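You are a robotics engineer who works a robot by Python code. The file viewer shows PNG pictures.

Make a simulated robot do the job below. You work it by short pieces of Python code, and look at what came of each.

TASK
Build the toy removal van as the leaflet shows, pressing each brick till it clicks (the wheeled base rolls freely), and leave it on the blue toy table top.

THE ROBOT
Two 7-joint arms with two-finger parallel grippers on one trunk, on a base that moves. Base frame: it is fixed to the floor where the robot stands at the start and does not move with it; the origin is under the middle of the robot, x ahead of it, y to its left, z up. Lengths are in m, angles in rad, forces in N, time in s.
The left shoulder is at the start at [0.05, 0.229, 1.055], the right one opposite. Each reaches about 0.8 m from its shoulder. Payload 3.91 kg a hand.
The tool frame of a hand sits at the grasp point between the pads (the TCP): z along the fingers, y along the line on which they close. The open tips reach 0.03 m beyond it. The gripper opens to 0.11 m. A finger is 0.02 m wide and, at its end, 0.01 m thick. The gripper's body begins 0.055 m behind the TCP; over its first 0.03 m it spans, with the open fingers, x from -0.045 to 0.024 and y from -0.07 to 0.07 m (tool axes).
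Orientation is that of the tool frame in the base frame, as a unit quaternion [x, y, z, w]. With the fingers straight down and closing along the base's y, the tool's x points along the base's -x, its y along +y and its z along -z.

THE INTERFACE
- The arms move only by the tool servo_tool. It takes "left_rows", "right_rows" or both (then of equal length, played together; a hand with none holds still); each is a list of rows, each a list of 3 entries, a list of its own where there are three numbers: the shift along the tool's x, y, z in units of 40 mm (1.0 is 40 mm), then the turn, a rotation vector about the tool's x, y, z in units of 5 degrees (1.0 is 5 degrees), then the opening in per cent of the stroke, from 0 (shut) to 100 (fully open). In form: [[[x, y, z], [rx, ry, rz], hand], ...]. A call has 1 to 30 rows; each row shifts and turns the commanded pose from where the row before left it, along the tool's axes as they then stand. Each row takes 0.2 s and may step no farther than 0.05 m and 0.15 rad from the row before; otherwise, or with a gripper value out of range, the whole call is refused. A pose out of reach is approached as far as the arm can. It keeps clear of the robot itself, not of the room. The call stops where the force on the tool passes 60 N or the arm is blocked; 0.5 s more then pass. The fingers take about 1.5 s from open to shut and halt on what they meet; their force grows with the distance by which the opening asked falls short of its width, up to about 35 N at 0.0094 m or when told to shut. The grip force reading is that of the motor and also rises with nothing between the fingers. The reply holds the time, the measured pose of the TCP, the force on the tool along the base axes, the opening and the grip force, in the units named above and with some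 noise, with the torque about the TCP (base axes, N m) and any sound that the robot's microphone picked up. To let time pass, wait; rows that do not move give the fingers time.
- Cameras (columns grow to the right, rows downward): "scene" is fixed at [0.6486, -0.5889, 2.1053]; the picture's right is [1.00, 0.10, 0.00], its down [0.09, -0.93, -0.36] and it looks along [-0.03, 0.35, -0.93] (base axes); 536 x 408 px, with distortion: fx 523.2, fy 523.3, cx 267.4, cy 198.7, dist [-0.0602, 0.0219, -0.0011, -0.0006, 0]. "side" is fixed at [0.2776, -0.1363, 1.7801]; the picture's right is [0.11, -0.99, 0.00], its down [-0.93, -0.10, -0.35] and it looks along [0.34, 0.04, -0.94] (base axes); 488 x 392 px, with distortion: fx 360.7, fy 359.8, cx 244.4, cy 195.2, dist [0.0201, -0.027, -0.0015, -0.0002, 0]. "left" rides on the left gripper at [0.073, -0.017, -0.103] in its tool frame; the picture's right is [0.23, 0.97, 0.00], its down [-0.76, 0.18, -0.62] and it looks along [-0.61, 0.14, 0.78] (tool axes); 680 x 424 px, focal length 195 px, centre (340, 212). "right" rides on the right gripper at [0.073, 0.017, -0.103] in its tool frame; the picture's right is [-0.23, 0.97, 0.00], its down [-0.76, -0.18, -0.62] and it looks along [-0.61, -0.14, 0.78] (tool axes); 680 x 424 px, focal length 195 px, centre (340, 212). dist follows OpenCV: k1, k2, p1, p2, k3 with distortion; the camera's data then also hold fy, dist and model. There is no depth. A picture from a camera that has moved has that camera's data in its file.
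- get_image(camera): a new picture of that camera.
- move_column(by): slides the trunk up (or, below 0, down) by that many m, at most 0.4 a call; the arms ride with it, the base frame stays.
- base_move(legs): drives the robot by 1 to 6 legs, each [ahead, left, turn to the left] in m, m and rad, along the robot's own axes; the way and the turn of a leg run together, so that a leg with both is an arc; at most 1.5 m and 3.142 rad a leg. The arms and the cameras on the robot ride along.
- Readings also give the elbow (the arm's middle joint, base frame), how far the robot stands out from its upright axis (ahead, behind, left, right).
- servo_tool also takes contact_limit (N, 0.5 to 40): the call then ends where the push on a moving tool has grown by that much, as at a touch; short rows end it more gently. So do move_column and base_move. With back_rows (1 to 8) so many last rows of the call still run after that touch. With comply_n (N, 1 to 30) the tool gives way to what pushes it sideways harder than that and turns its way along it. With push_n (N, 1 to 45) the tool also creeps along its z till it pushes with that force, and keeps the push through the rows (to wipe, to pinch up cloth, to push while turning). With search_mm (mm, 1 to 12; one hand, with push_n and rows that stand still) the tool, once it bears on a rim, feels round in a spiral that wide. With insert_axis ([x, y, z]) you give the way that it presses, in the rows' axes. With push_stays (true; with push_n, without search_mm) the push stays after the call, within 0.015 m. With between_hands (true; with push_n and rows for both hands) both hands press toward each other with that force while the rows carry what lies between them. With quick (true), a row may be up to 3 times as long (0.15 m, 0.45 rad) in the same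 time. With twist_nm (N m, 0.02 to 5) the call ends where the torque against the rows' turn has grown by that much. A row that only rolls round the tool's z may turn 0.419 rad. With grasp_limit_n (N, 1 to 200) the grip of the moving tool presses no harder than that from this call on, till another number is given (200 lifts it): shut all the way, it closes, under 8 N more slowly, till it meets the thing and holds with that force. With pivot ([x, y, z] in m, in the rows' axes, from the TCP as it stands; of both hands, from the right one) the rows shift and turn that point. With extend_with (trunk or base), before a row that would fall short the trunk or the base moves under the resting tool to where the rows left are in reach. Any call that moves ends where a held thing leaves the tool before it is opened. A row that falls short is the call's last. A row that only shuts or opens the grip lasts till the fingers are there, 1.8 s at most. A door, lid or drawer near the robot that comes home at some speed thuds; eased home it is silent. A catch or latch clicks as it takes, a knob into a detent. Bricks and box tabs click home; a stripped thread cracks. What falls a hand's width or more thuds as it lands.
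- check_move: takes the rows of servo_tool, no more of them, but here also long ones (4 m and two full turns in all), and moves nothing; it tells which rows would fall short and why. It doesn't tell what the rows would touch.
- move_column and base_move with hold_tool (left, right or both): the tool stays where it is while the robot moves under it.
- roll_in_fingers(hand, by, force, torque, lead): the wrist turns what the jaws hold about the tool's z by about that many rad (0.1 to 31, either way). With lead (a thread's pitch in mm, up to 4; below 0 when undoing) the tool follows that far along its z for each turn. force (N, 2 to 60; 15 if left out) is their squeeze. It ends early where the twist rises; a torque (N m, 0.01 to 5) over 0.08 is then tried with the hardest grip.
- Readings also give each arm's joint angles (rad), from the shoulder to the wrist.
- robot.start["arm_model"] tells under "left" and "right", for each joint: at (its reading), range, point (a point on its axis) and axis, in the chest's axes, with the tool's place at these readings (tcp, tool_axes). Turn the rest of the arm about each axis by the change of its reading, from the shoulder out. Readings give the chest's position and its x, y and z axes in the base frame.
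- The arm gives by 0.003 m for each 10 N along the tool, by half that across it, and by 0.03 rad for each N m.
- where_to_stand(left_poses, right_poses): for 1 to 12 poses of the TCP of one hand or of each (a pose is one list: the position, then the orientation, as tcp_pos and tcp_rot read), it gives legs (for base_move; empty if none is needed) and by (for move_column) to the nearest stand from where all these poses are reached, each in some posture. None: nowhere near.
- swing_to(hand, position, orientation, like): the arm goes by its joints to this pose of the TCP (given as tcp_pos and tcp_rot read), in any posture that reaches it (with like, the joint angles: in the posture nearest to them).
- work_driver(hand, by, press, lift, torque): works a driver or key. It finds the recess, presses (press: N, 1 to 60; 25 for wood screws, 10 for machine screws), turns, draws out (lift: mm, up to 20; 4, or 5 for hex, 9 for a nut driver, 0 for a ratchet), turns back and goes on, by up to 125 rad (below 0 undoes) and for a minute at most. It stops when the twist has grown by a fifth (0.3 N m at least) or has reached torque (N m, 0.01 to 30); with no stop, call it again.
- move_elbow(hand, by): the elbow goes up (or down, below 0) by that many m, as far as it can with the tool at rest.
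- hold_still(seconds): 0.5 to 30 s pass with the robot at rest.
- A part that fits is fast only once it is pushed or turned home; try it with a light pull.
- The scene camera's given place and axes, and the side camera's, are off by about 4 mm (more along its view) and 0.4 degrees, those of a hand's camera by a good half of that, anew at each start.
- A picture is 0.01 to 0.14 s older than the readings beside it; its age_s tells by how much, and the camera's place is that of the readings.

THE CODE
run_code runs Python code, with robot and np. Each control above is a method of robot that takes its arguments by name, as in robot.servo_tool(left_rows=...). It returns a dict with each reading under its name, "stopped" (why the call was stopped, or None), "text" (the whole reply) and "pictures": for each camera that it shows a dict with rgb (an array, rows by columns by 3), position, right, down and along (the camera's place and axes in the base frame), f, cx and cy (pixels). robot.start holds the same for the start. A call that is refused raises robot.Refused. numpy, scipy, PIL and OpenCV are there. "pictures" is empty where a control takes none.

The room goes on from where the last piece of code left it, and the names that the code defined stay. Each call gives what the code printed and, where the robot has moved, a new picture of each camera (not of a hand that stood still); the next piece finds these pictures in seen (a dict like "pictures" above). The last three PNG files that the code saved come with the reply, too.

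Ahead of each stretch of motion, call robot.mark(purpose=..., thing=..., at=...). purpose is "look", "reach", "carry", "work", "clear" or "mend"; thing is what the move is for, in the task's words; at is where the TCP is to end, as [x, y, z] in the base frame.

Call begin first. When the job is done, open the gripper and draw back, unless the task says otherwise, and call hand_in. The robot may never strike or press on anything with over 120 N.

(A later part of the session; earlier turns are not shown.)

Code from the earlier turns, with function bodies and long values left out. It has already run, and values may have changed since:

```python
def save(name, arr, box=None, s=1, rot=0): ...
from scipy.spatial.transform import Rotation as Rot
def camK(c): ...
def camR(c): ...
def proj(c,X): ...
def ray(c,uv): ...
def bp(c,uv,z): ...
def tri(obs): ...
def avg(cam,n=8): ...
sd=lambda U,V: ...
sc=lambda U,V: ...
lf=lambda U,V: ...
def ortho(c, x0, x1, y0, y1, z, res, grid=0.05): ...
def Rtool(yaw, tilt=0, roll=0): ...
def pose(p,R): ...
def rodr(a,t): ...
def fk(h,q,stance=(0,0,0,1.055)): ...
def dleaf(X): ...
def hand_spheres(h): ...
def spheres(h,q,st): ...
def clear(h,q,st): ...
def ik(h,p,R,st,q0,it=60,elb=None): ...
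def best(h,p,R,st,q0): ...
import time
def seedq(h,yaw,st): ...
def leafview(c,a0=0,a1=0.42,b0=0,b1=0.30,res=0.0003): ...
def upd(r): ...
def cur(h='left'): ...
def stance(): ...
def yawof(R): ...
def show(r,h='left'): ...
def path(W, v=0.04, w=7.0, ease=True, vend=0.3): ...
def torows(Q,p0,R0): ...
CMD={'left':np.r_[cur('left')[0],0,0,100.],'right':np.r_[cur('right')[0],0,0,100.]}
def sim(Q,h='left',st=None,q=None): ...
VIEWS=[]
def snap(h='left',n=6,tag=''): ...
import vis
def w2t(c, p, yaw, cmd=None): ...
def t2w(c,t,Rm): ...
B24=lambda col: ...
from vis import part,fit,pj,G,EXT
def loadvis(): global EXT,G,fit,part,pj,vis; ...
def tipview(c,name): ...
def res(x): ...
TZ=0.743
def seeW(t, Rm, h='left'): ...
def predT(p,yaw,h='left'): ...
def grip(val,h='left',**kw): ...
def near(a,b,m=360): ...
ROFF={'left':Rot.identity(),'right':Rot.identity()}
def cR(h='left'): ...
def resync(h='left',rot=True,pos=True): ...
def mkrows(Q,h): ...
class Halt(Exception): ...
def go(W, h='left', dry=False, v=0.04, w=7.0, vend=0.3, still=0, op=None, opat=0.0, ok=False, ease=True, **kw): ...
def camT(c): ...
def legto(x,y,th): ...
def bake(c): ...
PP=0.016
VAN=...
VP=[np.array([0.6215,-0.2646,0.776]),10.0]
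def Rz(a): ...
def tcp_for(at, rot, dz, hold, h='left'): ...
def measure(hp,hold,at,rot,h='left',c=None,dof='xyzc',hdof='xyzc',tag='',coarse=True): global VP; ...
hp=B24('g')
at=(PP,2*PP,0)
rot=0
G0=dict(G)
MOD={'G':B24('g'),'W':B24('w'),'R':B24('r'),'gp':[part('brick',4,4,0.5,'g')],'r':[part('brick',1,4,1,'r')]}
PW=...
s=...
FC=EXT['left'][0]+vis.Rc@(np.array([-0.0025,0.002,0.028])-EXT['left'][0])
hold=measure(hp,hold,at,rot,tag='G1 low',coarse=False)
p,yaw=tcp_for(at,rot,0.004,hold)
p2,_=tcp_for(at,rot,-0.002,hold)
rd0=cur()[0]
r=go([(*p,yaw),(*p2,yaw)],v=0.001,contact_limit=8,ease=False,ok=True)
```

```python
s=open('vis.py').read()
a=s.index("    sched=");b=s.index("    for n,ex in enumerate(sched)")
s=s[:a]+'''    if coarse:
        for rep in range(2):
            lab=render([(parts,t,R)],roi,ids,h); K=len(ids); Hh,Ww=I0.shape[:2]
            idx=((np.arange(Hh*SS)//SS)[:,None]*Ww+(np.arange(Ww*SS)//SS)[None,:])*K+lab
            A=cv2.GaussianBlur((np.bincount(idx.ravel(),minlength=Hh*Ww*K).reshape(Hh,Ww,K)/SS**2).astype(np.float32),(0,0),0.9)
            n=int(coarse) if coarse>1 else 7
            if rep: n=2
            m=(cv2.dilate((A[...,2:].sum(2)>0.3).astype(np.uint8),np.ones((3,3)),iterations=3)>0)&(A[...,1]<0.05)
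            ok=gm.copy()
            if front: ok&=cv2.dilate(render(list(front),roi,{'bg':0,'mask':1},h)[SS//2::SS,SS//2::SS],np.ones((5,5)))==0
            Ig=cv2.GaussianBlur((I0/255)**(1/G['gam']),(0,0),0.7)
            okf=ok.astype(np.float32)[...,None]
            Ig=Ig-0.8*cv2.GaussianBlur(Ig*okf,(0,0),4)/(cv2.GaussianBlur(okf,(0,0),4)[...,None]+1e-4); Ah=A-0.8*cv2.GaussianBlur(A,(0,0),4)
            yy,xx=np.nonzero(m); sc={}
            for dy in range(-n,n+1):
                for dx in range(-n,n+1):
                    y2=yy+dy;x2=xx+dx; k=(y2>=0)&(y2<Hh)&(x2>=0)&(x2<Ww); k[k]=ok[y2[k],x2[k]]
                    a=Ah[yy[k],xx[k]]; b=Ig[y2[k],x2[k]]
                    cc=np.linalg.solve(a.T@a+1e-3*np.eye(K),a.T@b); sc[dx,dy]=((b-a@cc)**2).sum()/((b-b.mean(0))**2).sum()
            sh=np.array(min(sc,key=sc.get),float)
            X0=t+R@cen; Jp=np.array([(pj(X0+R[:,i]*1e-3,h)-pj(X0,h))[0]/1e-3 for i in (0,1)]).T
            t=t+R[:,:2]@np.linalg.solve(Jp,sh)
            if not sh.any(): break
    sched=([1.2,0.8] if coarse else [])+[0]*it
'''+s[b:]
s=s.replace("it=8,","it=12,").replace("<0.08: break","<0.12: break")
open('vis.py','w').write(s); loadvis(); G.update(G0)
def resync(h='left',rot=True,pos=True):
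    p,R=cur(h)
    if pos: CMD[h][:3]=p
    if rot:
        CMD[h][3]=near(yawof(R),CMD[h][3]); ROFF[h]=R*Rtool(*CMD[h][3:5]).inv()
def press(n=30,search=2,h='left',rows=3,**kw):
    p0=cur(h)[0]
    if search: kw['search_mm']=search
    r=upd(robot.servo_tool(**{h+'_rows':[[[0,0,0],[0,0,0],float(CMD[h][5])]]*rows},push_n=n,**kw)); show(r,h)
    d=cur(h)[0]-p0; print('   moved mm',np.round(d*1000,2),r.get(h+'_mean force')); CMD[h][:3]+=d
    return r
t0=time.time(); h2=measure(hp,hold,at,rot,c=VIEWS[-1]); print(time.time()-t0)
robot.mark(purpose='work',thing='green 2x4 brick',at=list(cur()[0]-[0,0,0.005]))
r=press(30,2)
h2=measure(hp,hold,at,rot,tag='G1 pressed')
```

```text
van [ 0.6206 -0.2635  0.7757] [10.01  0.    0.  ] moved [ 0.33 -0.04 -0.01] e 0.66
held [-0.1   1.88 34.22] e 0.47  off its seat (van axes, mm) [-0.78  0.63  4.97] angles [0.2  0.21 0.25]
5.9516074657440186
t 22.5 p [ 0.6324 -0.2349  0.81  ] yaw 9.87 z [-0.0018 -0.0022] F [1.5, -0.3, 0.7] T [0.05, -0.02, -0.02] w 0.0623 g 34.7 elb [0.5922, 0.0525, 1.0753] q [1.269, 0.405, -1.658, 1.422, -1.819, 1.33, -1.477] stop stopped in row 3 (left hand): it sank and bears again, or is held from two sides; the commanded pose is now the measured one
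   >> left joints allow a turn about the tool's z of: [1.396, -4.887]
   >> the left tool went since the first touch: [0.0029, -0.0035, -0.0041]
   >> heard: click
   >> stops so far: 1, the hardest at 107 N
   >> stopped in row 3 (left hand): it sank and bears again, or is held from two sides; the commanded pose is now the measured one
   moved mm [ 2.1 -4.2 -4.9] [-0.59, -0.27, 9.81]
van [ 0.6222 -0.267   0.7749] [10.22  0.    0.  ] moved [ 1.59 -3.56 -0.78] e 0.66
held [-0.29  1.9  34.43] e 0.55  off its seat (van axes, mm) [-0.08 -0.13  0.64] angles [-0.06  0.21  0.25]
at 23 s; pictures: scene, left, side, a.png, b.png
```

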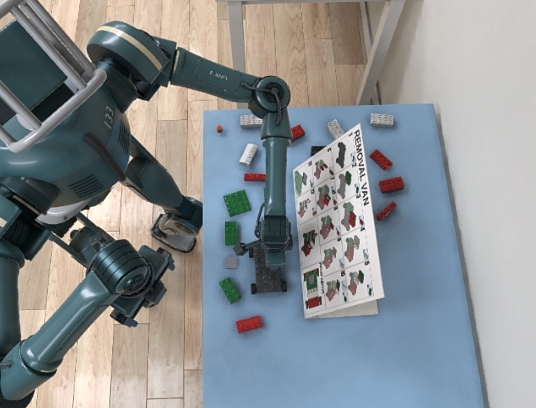

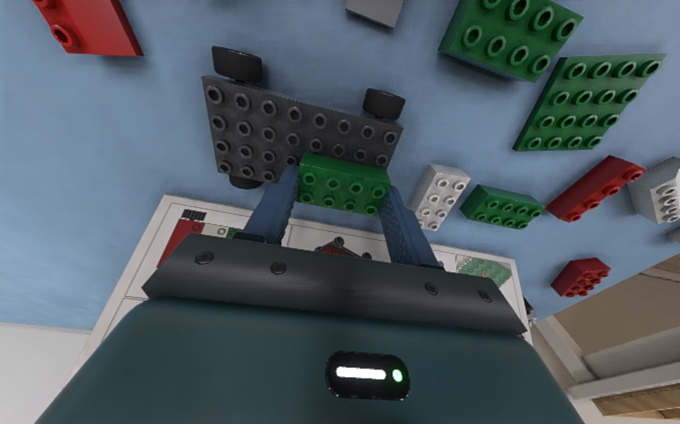

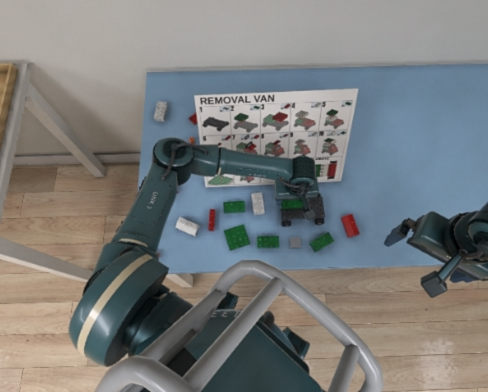

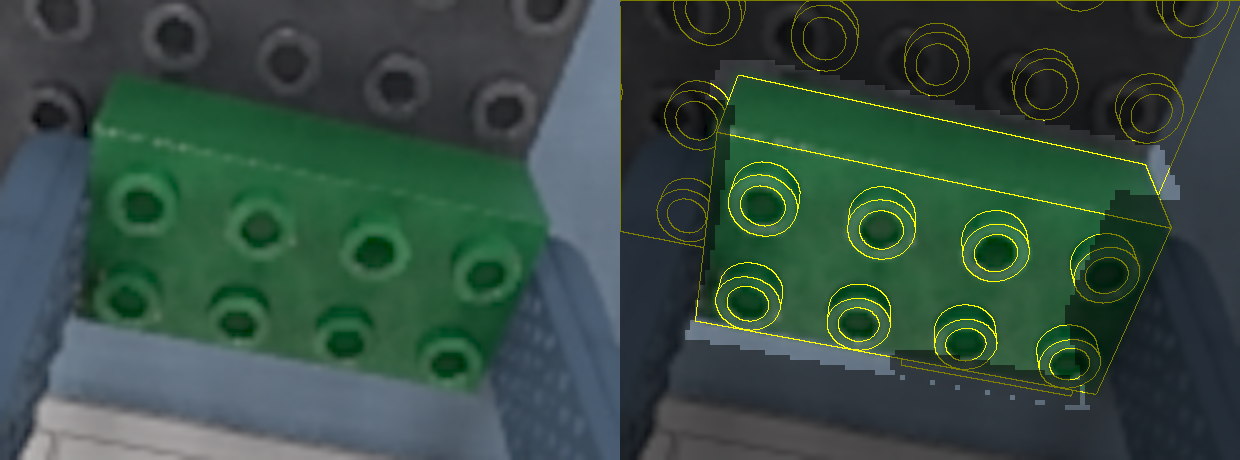

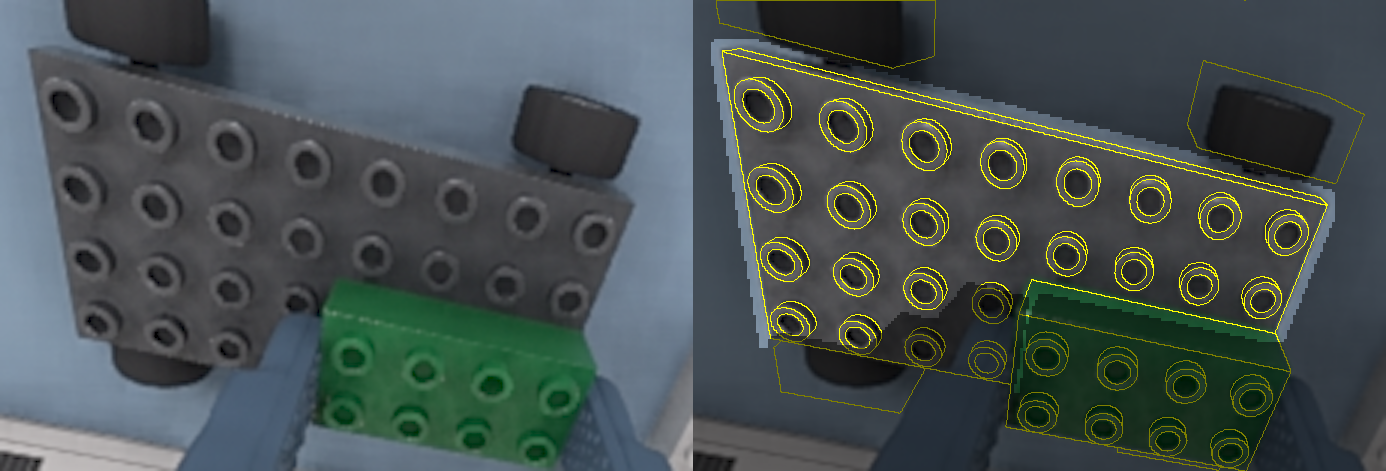

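```python
VAN.append(part('brick',2,4,1,'g',at,rot))
resync(pos=False)
def release(op,h='left'):
    robot.mark(purpose='clear',thing=THING,at=list(CMD[h][:3]+[0,0,0.03]))
    return grip(op,h)
def hoverfor(nm,yaw=None,up=0.040):
    x,y,a=PW[nm]; a=a if yaw is None else yaw
    return np.array([x,y,TZ+up])-Rtool(a).apply(FC),a
def locate(nm,m,h='left',rot=0,dof='xyc',c=None,coarse=9,**kw):
    c=c or snap(h,tag=nm+' hover'); x,y,a=PW[nm]
    t,R=predT((x,y,TZ+CMD[h][2]-0.5*(cur(h)[0][2]+camT(c)[0][2])),a,h)
    t,R,e=fit(c,m,t,R,dof,out='a.png',coarse=coarse,**kw); p,ang=seeW(t,R,h)
    t2,R2,e2=fit(c,m,t,R,'xyzc',coarse=False,it=5,**kw)
    print(nm,'at',np.round(p,4),'yaw %.2f'%near(ang[0],a),'e %.2f'%e,'free z',np.round(seeW(t2,R2,h)[0],4),'gap %.2f'%(G['lastgap']*1e3))
    return p,near(ang[0],a)
THING='green 2x4 brick'
release(68)
p,yaw=hoverfor('G3'); p0=CMD['left'][:3]
W=[(*(p0+[0,0,0.028]),CMD['left'][3]),(*((p0+p)/2*[1,1,0]+[0,0,p0[2]+0.04]),9),(p[0],p[1],p[2]+0.015,yaw),(*p,yaw)]
robot.mark(purpose='reach',thing=THING,at=list(p))
go(W,v=0.03)
pb,yb=locate('G3',B24('g'))
```

```text
t 23.3 p [ 0.6313 -0.234   0.8096] yaw 9.87 z [-0.0018 -0.0022] F [0.7, 0.4, 0.0] T [0.01, 0.0, 0.05] w 0.0743 g 0.0 elb [0.5925, 0.0557, 1.0769] q [1.267, 0.403, -1.66, 1.424, -1.82, 1.328, -1.473] stop None
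   >> left joints allow a turn about the tool's z of: [1.396, -4.887]
   >> stops so far: 1, the hardest at 107 N
t 25.4 p [ 0.5146 -0.1773  0.8113] yaw 7.57 z [-0.002  -0.0001] F [0.8, -0.4, -1.1] T [0.0, 0.0, -0.01] w 0.0743 g 0.1 elb [0.5886, 0.1089, 1.0692] q [1.223, 0.569, -1.731, 1.955, -1.979, 1.368, -1.124] stop None
   >> left joints allow a turn about the tool's z of: [1.92, -4.712]
   >> stops so far: 1, the hardest at 107 N
   err mm [-2.09  1.89 -0.22] rot [-0.01  0.11  0.07]
G3 at [ 0.5155 -0.1779  0.7431] yaw 7.63 e 0.42 free z [ 0.515  -0.1781  0.7443] gap 0.53
at 25 s; pictures: scene, left, side, a.png
```

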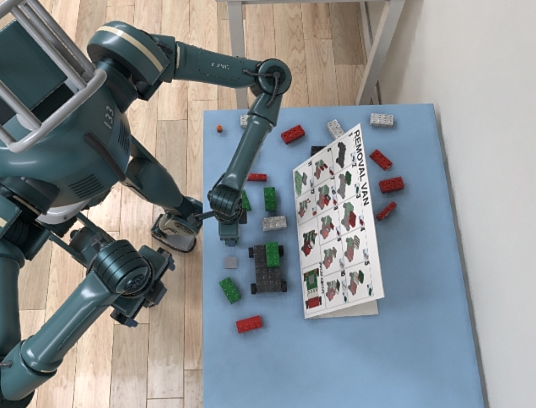

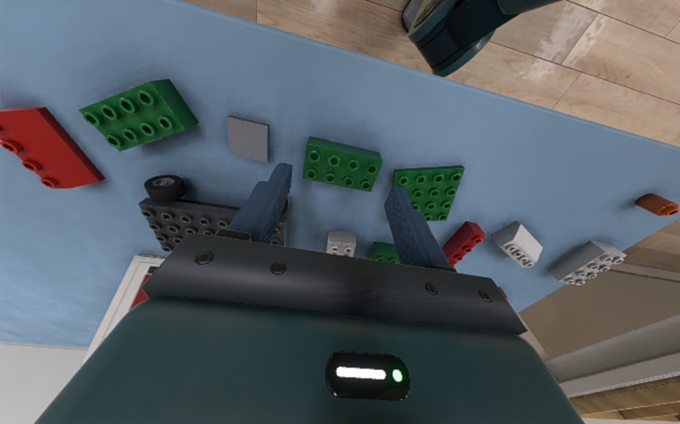

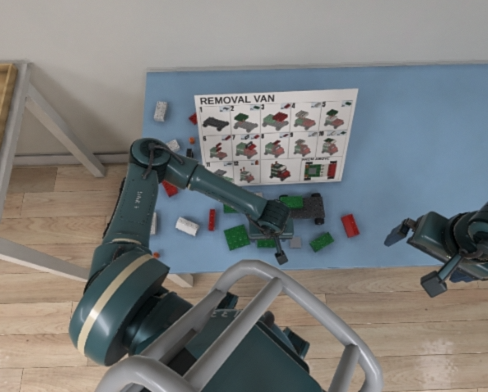

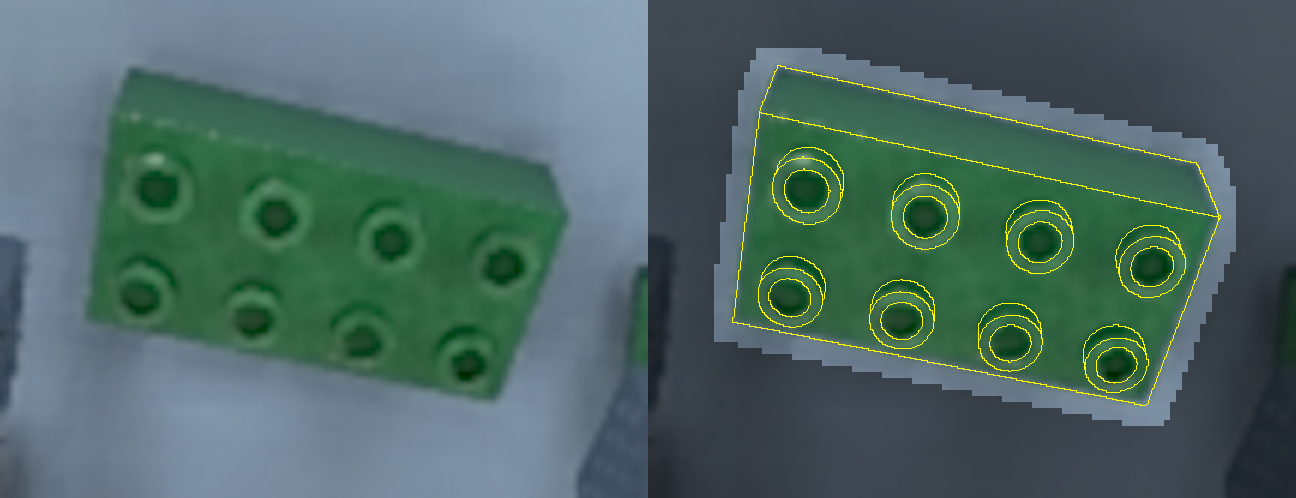

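```python
c=VIEWS[-1]
PW['gp']=(0.520,-0.086,24.7)
pg,yg=locate('gp',MOD['gp'],c=c)
cor=np.array([pg+Rz(yg).apply([sx*.032,sy*.032,0]) for sx in(-1,1) for sy in(-1,1)]); print(np.round(Rz(yb).inv().apply(cor-pb)*1000,1))
def pick(pb,yb,m,tip=0.0075,off=0.0,h='left',tilt=0,force=None,hdof='xyzc',rot=0):
    # off: the fingers' middle shifted toward the camera side by this much
    R=Rtool(yb,tilt); tgt=pb+[0,0,tip]+Rtool(yb).apply([off,0,0])-R.apply(FC)
    robot.mark(purpose='reach',thing=THING,at=list(tgt))
    mid=tgt.copy(); mid[2]=CMD[h][2]-0.35*(CMD[h][2]-tgt[2])
    go([(*mid,yb,tilt),(*tgt,yb,tilt)],h,v=0.005,contact_limit=4,ease=False)
    r=grip(0,h,**({'grasp_limit_n':force} if force else {}))
    c=snap(h,tag=THING+' gripped')
    t,Rm=predT(pb,yb+rot,h); t[1]=FC[1]
    t,Rm,e=fit(c,m,t,Rm,hdof,out='a.png',coarse=4); print('held',np.round(t*1000,2),np.round(seeW(t,Rm,h)[1],2),'e %.2f'%e)
    return t,Rm
hold=pick(pb+[0,0,0.0006],yb,B24('g'))
```

```text
gp at [ 0.5212 -0.0857  0.7431] yaw 24.51 e 0.38 free z [ 0.521  -0.0863  0.7438] gap 0.52
[[ -3.4  50.7   0. ]
 [-22.  112.    0. ]
 [ 57.9  69.3   0. ]
 [ 39.3 130.5   0. ]]
t 27.2 p [ 0.5133 -0.1793  0.7786] yaw 7.45 z [-0.002  -0.0001] F [0.4, 0.6, 0.4] T [0.0, -0.04, -0.03] w 0.0743 g 0.0 elb [0.5841, 0.1009, 1.0536] q [1.168, 0.541, -1.765, 1.887, -2.039, 1.314, -1.134] stop None
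   >> left joints allow a turn about the tool's z of: [1.92, -4.887]
   >> stops so far: 1, the hardest at 107 N
   err mm [-0.88  0.82 -1.09] rot [-0.01  0.11 -0.17]
t 28.4 p [ 0.5132 -0.1793  0.779 ] yaw 7.45 z [-0.002  -0.0001] F [-0.1, -0.3, 0.0] T [0.0, 0.02, -0.02] w 0.0625 g 34.7 elb [0.5841, 0.1009, 1.0536] q [1.168, 0.543, -1.765, 1.888, -2.039, 1.314, -1.134] stop None
   >> left joints allow a turn about the tool's z of: [1.92, -4.887]
   >> stops so far: 1, the hardest at 107 N
held [-0.63  1.91 34.77] [7.83 0.   0.  ] e 0.41
at 28 s; pictures: scene, left, side, a.png
```

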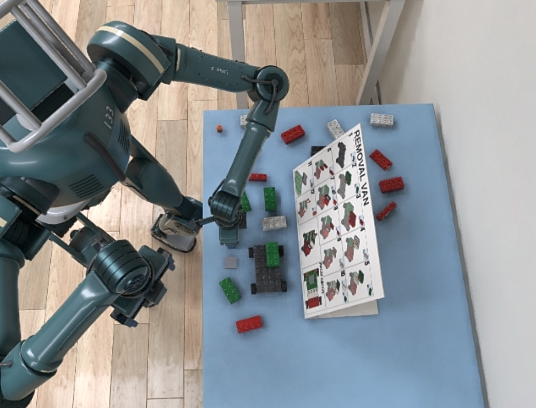

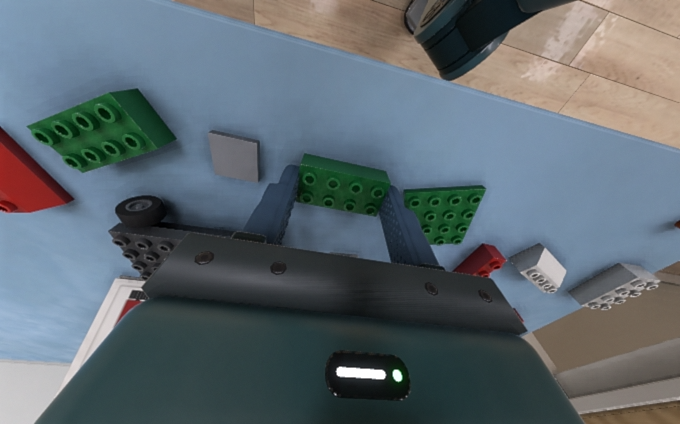

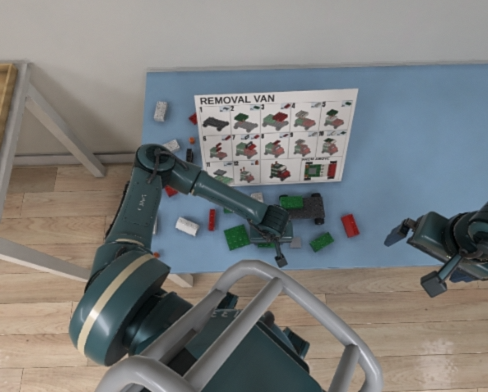

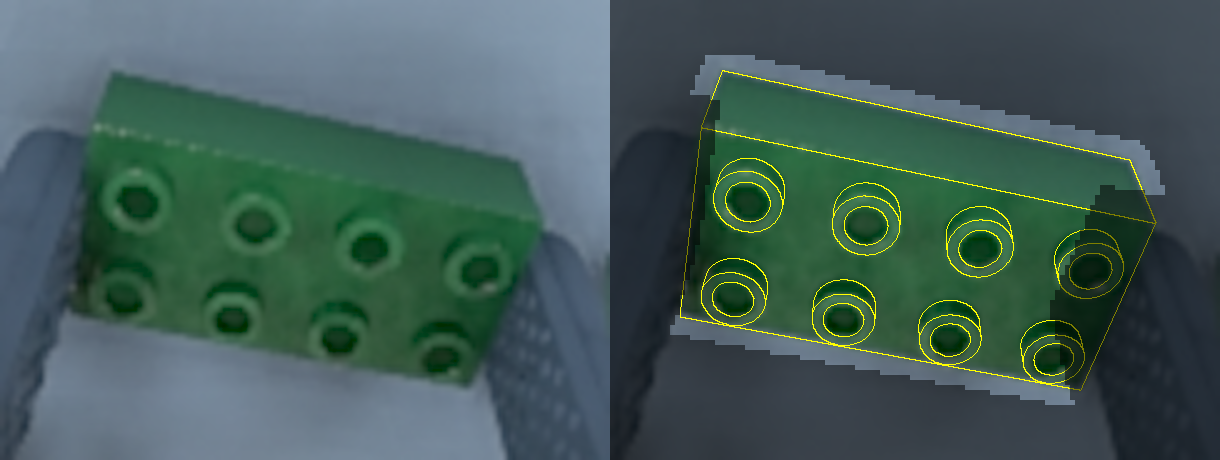

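```python
hp=B24('g'); at=(-PP,2*PP,0); rot=0
def seat(dz,dx=0,dy=0): return tcp_for(np.array(at)+[dx,dy,0],rot,dz,hold)
p,yaw=seat(0.013,-0.006); p0=CMD['left'][:3]
W=[(p0[0],p0[1],p0[2]+0.025,CMD['left'][3]),(*(0.65*p0+0.35*p)[:2],p[2]+0.012,9),(*seat(0.022,-0.012)[0],yaw),(*p,yaw)]
robot.mark(purpose='carry',thing=THING,at=list(p))
go(W,v=0.03)
hold=measure(hp,hold,at,rot,tag='G3 over van')
```

```text
t 30.3 p [ 0.595  -0.2402  0.8198] yaw 9.87 z [-0.004  -0.0003] F [0.2, 0.8, 0.4] T [0.0, -0.01, -0.03] w 0.0625 g 35.4 elb [0.5928, 0.0543, 1.0754] q [1.267, 0.401, -1.653, 1.546, -1.848, 1.368, -1.351] stop None
   >> left joints allow a turn about the tool's z of: [1.571, -4.887]
   >> stops so far: 1, the hardest at 107 N
   err mm [ 0.42  1.24 -2.91] rot [-0.02  0.23 -0.14]
van [ 0.6218 -0.2675  0.7779] [10.25  0.    0.  ] moved [-0.37 -0.44  3.  ] e 0.61
held [-1.08  1.95 35.32] e 0.53  off its seat (van axes, mm) [-5.08  0.42  9.45] angles [-0.16  0.    0.  ]
at 30 s; pictures: scene, left, side, a.png, b.png
```

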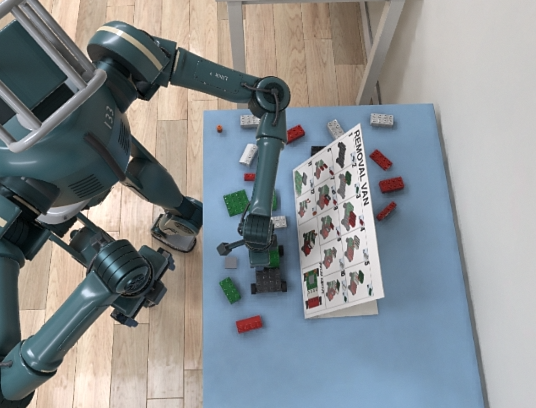

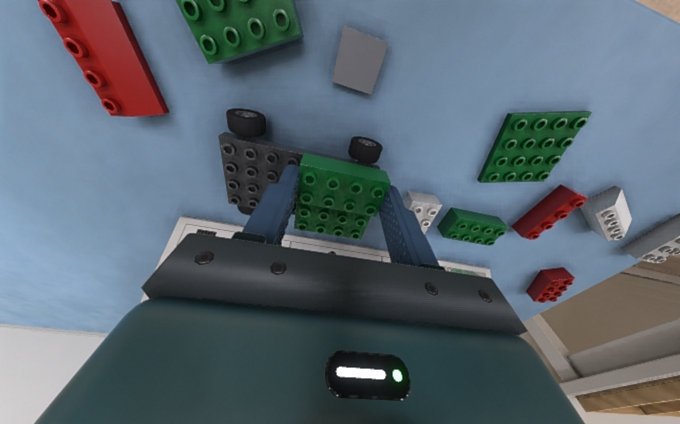

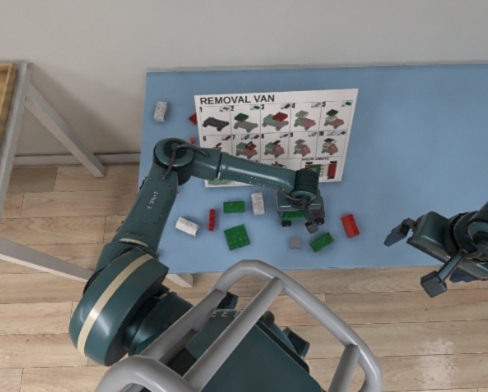

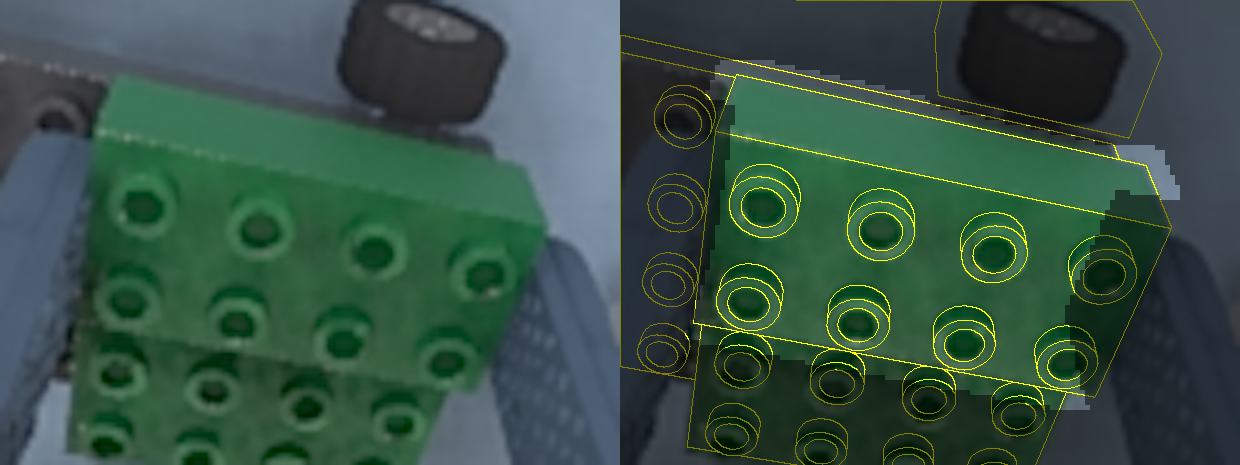

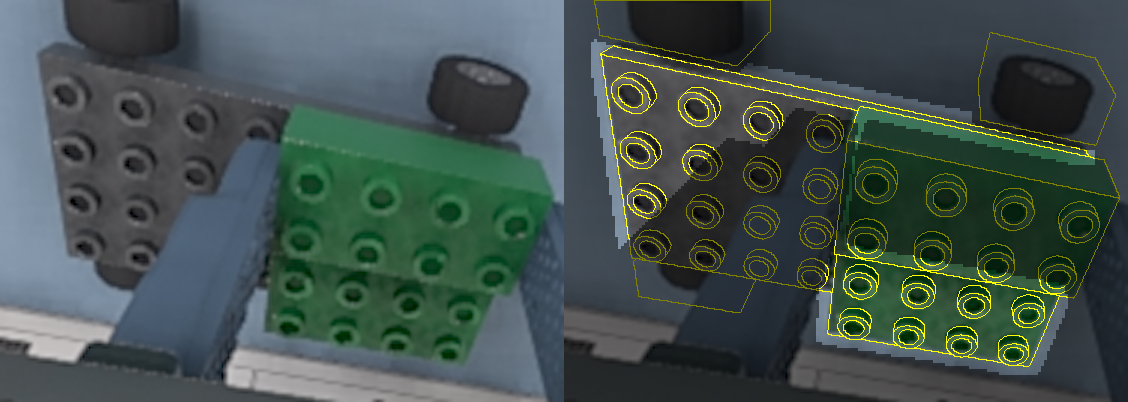

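```python
s=open('vis.py').read()
s=s.replace("((0.031,0.008,0.011,0.013),(0.010,-0.04,0.020,0.024))","((0.0285,0.008,0.008,0.009),(0.012,-0.04,0.012,0.015))").replace("grow=0.0015","grow=0.0006")
s=s.replace("V=[[x*(0.010+grow),s*(w/2+d),z]","V=[[x*(0.010+grow)-0.0018,s*(w/2+0.001+d)+0.002,z]")
s=s.replace("        m&=gm&(cv2","        if top:\n            tp=[i for k,i in ids.items() if i in own and (k[1]!='f' or k[2]==(0,0,1))]; m=A[...,tp].sum(2)>0.97\n        m&=gm&(cv2")
s=s.replace("coarse=True,fg=True)","coarse=True,fg=True,top=False)").replace("or not fg else","or not fg or top else")
open('vis.py','w').write(s); loadvis(); G.update(G0)
VAN[0]=part('brick',4,8,2/3,'k',(0,0,-0.0128))
for i,c in enumerate(VIEWS):
    if c['tag'] in ('G1 over van','G1 low','G1 touch','G1 pressed','after base','green 2x4 brick gripped','G3 over van') or i==5:
        t,R,e=fit(c,hp,[-0.0005,0.0019,0.0346],hold[1],'xyzc',coarse=False,top=True,out='a.png')
        print(i,c['tag'],np.round(t*1000,2),'%.2f'%(Rtool(0)*Rot.from_matrix(R)).as_euler('ZYX',degrees=True)[0],round(e,2))
c=VIEWS[-1]; th,Rh=t,R
tv,Rv=predT(*VP)
for kw in (dict(),dict(top=True)):
    t2,R2,e=fit(c,VAN,tv,Rv,'xyzc',front=[(hp,th,Rh)],coarse=False,out='b.png',**kw); print(np.round((R2.T@(th-t2)-at)*1000,2),seeW(t2,R2)[1],e)
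c=[v for v in VIEWS if v['tag']=='G1 pressed'][0]
th1,Rh1,e=fit(c,hp,[-0.0005,0.0019,0.0346],hold[1],'xyzc',coarse=False,top=True)
Rv=Rh1; tv=th1-Rv@np.array([PP,2*PP,0])
for kw in (dict(),dict(top=True)):
    t2,R2,e=fit(c,VAN[:5],tv,Rv,'xyzc',front=[(hp,th1,Rh1)],coarse=False,out='c.png',**kw); print('seated G1',np.round((R2.T@(th1-t2)-[PP,2*PP,0])*1000,2),np.round(Rot.from_matrix(R2.T@Rh1).as_rotvec(degrees=True),2),e)
```

```text
5 G1 gripped [-0.4   1.95 34.56] 0.13 0.5
6 after base [-0.31  1.84 34.41] 0.16 0.54
7 G1 over van [-0.41  1.93 34.54] 0.16 0.51
8 G1 low [-0.38  1.93 34.51] 0.18 0.5
9 G1 touch [-0.38  1.93 34.52] 0.17 0.5
10 G1 pressed [-0.4   1.92 34.53] 0.17 0.49
12 green 2x4 brick gripped [-0.86  1.94 35.02] 0.22 0.52
13 G3 over van [-0.85  1.92 35.02] 0.17 0.51
[-5.3   0.38  9.61] [10.22387162  0.          0.        ] 0.5663584470748901
[-5.28  0.36  9.56] [10.1944142  0.         0.       ] 0.48845604062080383
seated G1 [ 0.09 -0.11  0.32] [ 0.   0.  -0.1] 0.6449620723724365
seated G1 [ 0.11 -0.11  0.27] [ 0.   0.  -0.1] 0.5001766085624695
at 30 s; pictures: a.png, b.png, c.png
```

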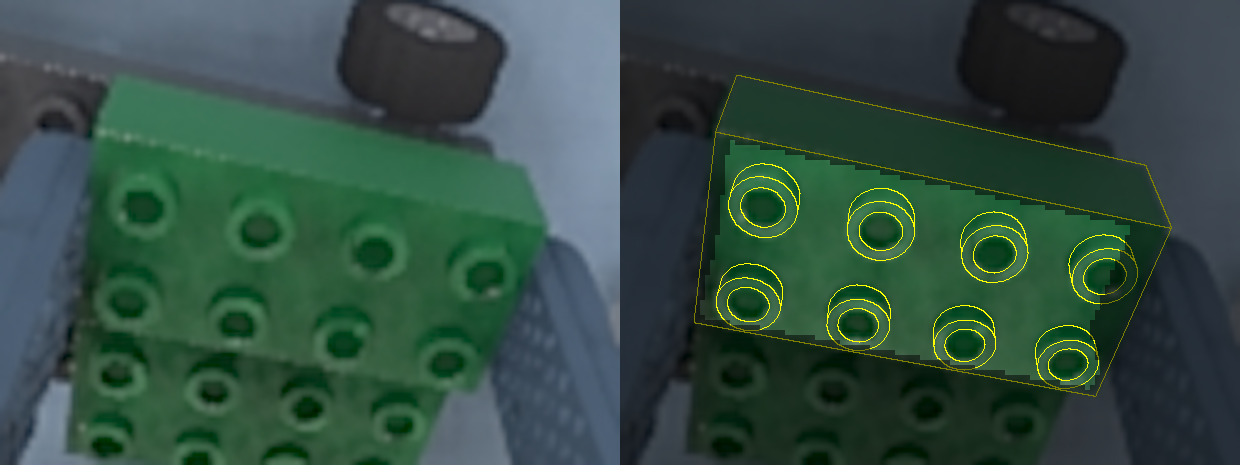

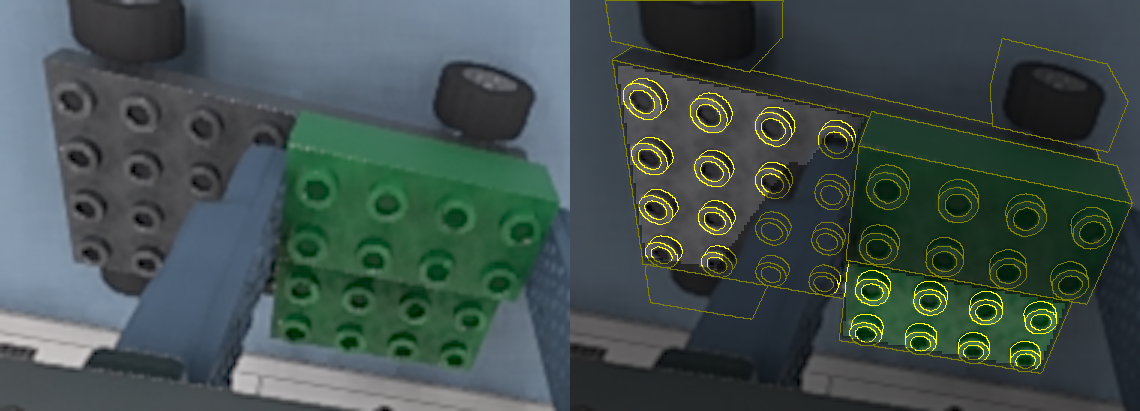

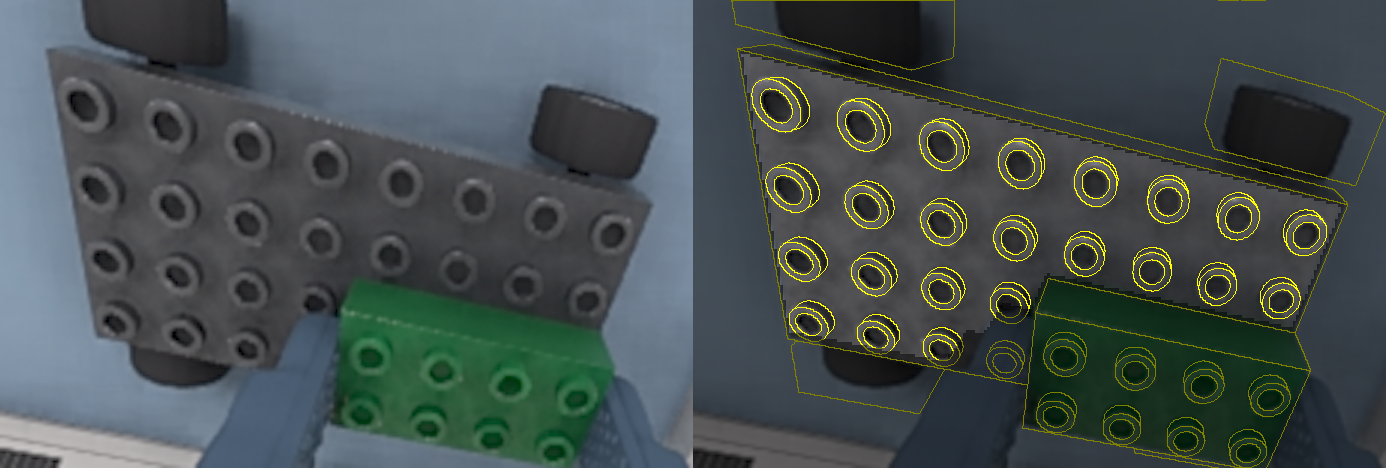

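```python
def measure(hp,hold,at,rot,h='left',c=None,dof='xyzc',hdof='xyzc',tag='',coarse=True,htop=True,only=None):
    global VP,REL
    c=c or snap(h,tag=tag)
    tv,Rv=predT(VP[0],VP[1],h)
    th,Rh=hold if hold else (None,None); e1=0
    if hp and hdof: th,Rh,e1=fit(c,hp,th,Rh,hdof,out='a.png',coarse=False,top=htop,back=[] if htop else [(VAN,tv,Rv)])
    fr=[(hp,th,Rh)] if hp else []
    if coarse: tv,Rv,e2=fit(c,VAN,tv,Rv,'xyc',front=fr,coarse=coarse,it=1,fg=False,only=only)
    tv,Rv,e2=fit(c,VAN,tv,Rv,dof,front=fr,out='b.png',coarse=False,top=True,only=only)
    p,ang=seeW(tv,Rv,h); print('van',np.round(p,4),np.round(ang,2),'moved',np.round((p-VP[0])*1000,2),'e %.2f'%e2); VP=[p,ang[0]]
    if hp:
        REL=Rv.T@(th-tv)-np.array(at); a=Rot.from_matrix(Rv.T@Rh).as_euler('ZYX',degrees=True); a[0]=near(a[0],rot)-rot
        print('held',np.round(th*1000,2),'e %.2f'%e1,' off its seat (van axes, mm)',np.round(REL*1000,2),'angles',np.round(a,2))
    return th,Rh
def lower(dz=0.0058,dx=0,dy=0,h='left',tilt=0):
    p,yaw=seat(dz,dx,dy); yaw=near(yaw,CMD[h][3])
    robot.mark(purpose='carry',thing=THING,at=list(p))
    return go([(*p,yaw,tilt)],h,v=0.003,contact_limit=4,ease=False)
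hold=measure(hp,hold,at,rot,c=VIEWS[-1],coarse=False)
lower(0.0058,-0.0002)
hold=measure(hp,hold,at,rot,tag='G3 low')
```

```text
van [ 0.6218 -0.2675  0.7781] [10.19  0.    0.  ] moved [-0.06  0.    0.19] e 0.49
held [-0.94  1.93 35.15] e 0.51  off its seat (van axes, mm) [-5.19  0.37  9.43] angles [-0.04  0.    0.  ]
t 31.2 p [ 0.6002 -0.2409  0.8177] yaw 9.87 z [-0.004  -0.0003] F [0.1, 0.3, 0.1] T [0.01, 0.01, 0.0] w 0.0625 g 34.8 elb [0.591, 0.0527, 1.0758] q [1.264, 0.398, -1.653, 1.525, -1.845, 1.361, -1.368] stop None
   >> left joints allow a turn about the tool's z of: [1.571, -4.887]
   >> stops so far: 1, the hardest at 107 N
   err mm [ 0.64  0.03 -1.38] rot [-0.02  0.23 -0.19]
van [ 0.622  -0.2667  0.7773] [10.19  0.    0.  ] moved [ 0.26  0.77 -0.81] e 0.48
held [-0.96  1.94 35.18] e 0.50  off its seat (van axes, mm) [-0.58 -0.71  6.59] angles [0.02 0.   0.  ]
at 31 s; pictures: scene, left, side, a.png, b.png
```

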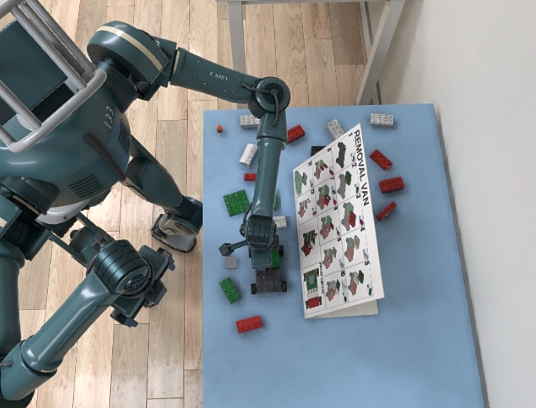

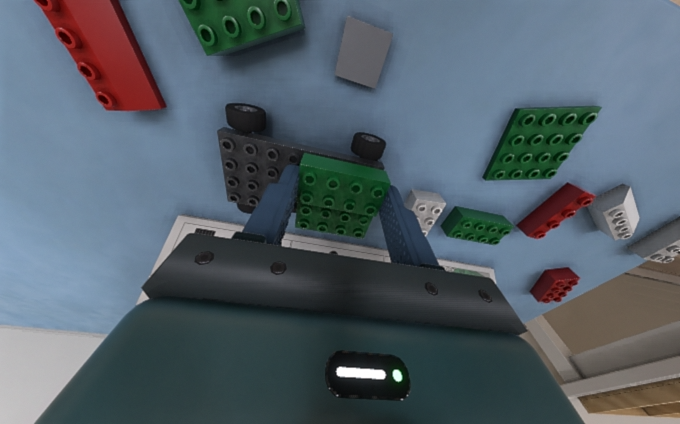

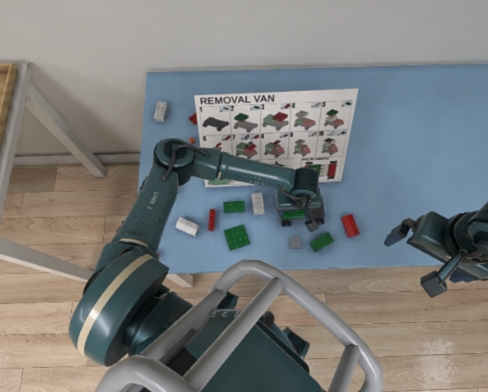

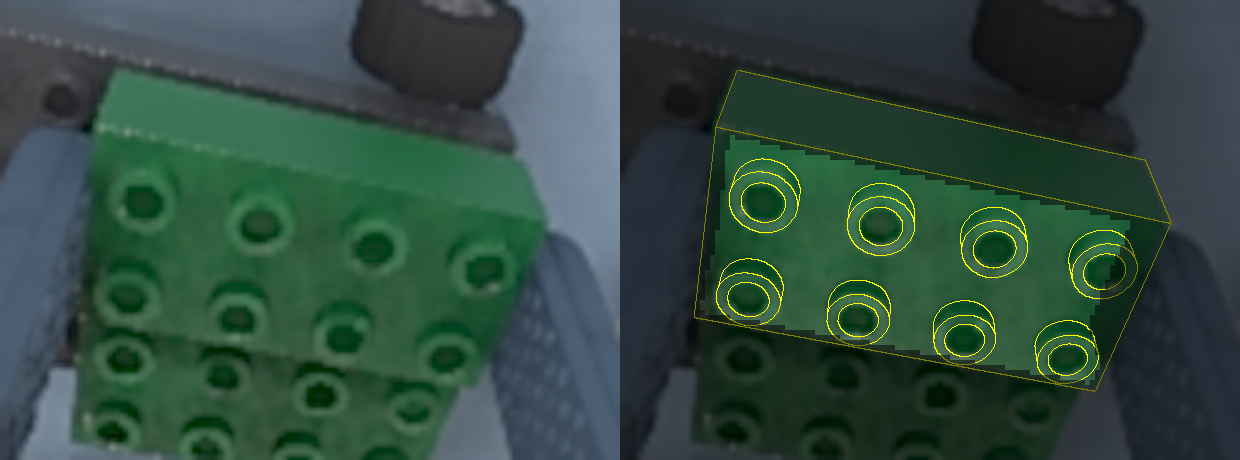

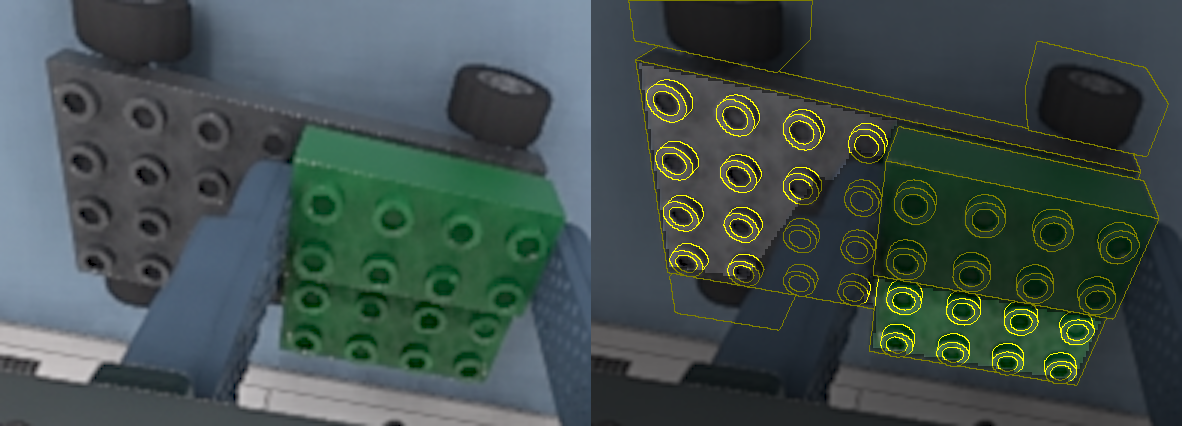

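```python
p,yaw=seat(0.0048,-0.0001)
robot.mark(purpose='work',thing=THING,at=list(p-[0,0,0.0048]))
go([(*p,yaw)],v=0.001,contact_limit=4,ease=False,ok=True)
hold=measure(hp,hold,at,rot,tag='G3 touch')
if np.abs(REL[:2]).max()<0.0007:
    r=press(30,0,rows=5)
    h2=measure(hp,hold,at,rot,tag='G3 pressed')
```

```text
t 31.9 p [ 0.5993 -0.2399  0.8153] yaw 9.87 z [-0.004  -0.0003] F [0.4, -0.4, -0.4] T [0.01, 0.01, -0.04] w 0.0625 g 34.6 elb [0.5934, 0.0535, 1.0736] q [1.262, 0.401, -1.655, 1.529, -1.848, 1.358, -1.367] stop None
   >> left joints allow a turn about the tool's z of: [1.571, -4.887]
   >> stops so far: 1, the hardest at 107 N
   err mm [-0.61  0.25 -1.99] rot [-0.02  0.23 -0.17]
van [ 0.6228 -0.2671  0.777 ] [10.21  0.    0.  ] moved [ 0.79 -0.43 -0.32] e 0.47
held [-0.97  1.94 35.19] e 0.50  off its seat (van axes, mm) [-0.77  0.57  5.11] angles [-0.03  0.    0.  ]
at 32 s; pictures: scene, side, a.png, b.png
```

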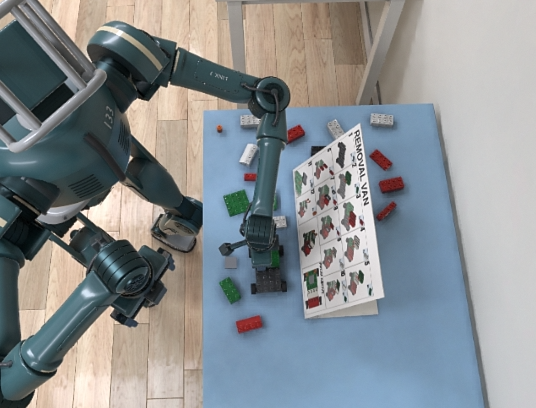

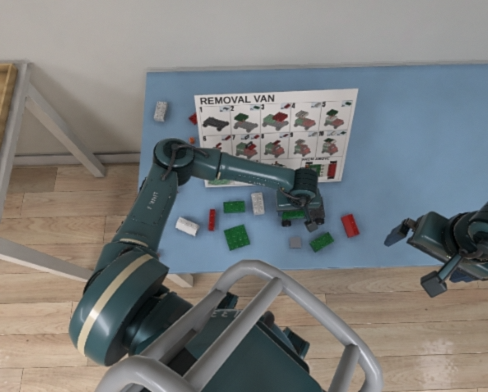

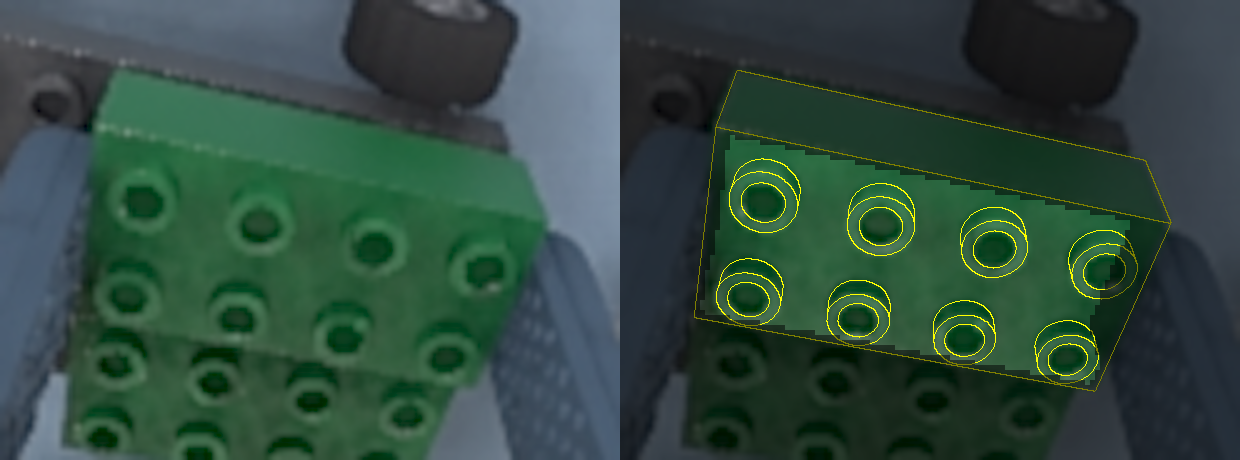

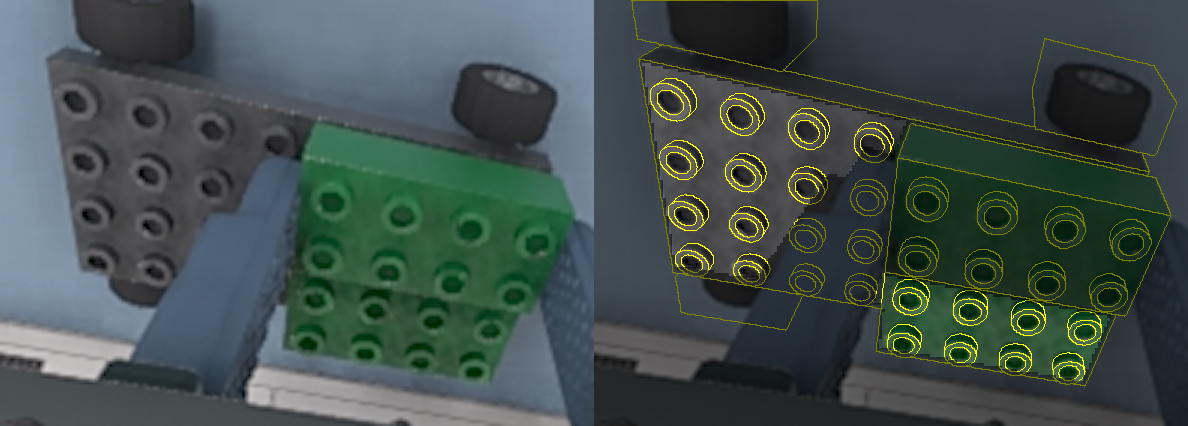

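```python
r=press(30,0,rows=4)
h2=measure(hp,hold,at,rot,tag='G3 pressed')
```

```text
t 33.0 p [ 0.6004 -0.2417  0.8146] yaw 9.87 z [-0.0016 -0.0042] F [0.9, -0.6, 30.2] T [0.29, 0.19, -0.01] w 0.0625 g 35.0 elb [0.5892, 0.0495, 1.0721] q [1.257, 0.391, -1.653, 1.51, -1.852, 1.353, -1.375] stop None
   >> left joints allow a turn about the tool's z of: [1.571, -4.887]
   >> stops so far: 1, the hardest at 107 N
   moved mm [ 1.1 -1.8 -0.7] [-0.34, 0.11, 19.53]
van [ 0.6238 -0.269   0.777 ] [10.1  0.   0. ] moved [ 1.04 -1.89  0.04] e 0.48
held [-0.96  1.94 35.18] e 0.50  off its seat (van axes, mm) [-0.77  0.61  4.38] angles [0.07 0.   0.  ]
at 33 s; pictures: scene, side, a.png, b.png
```

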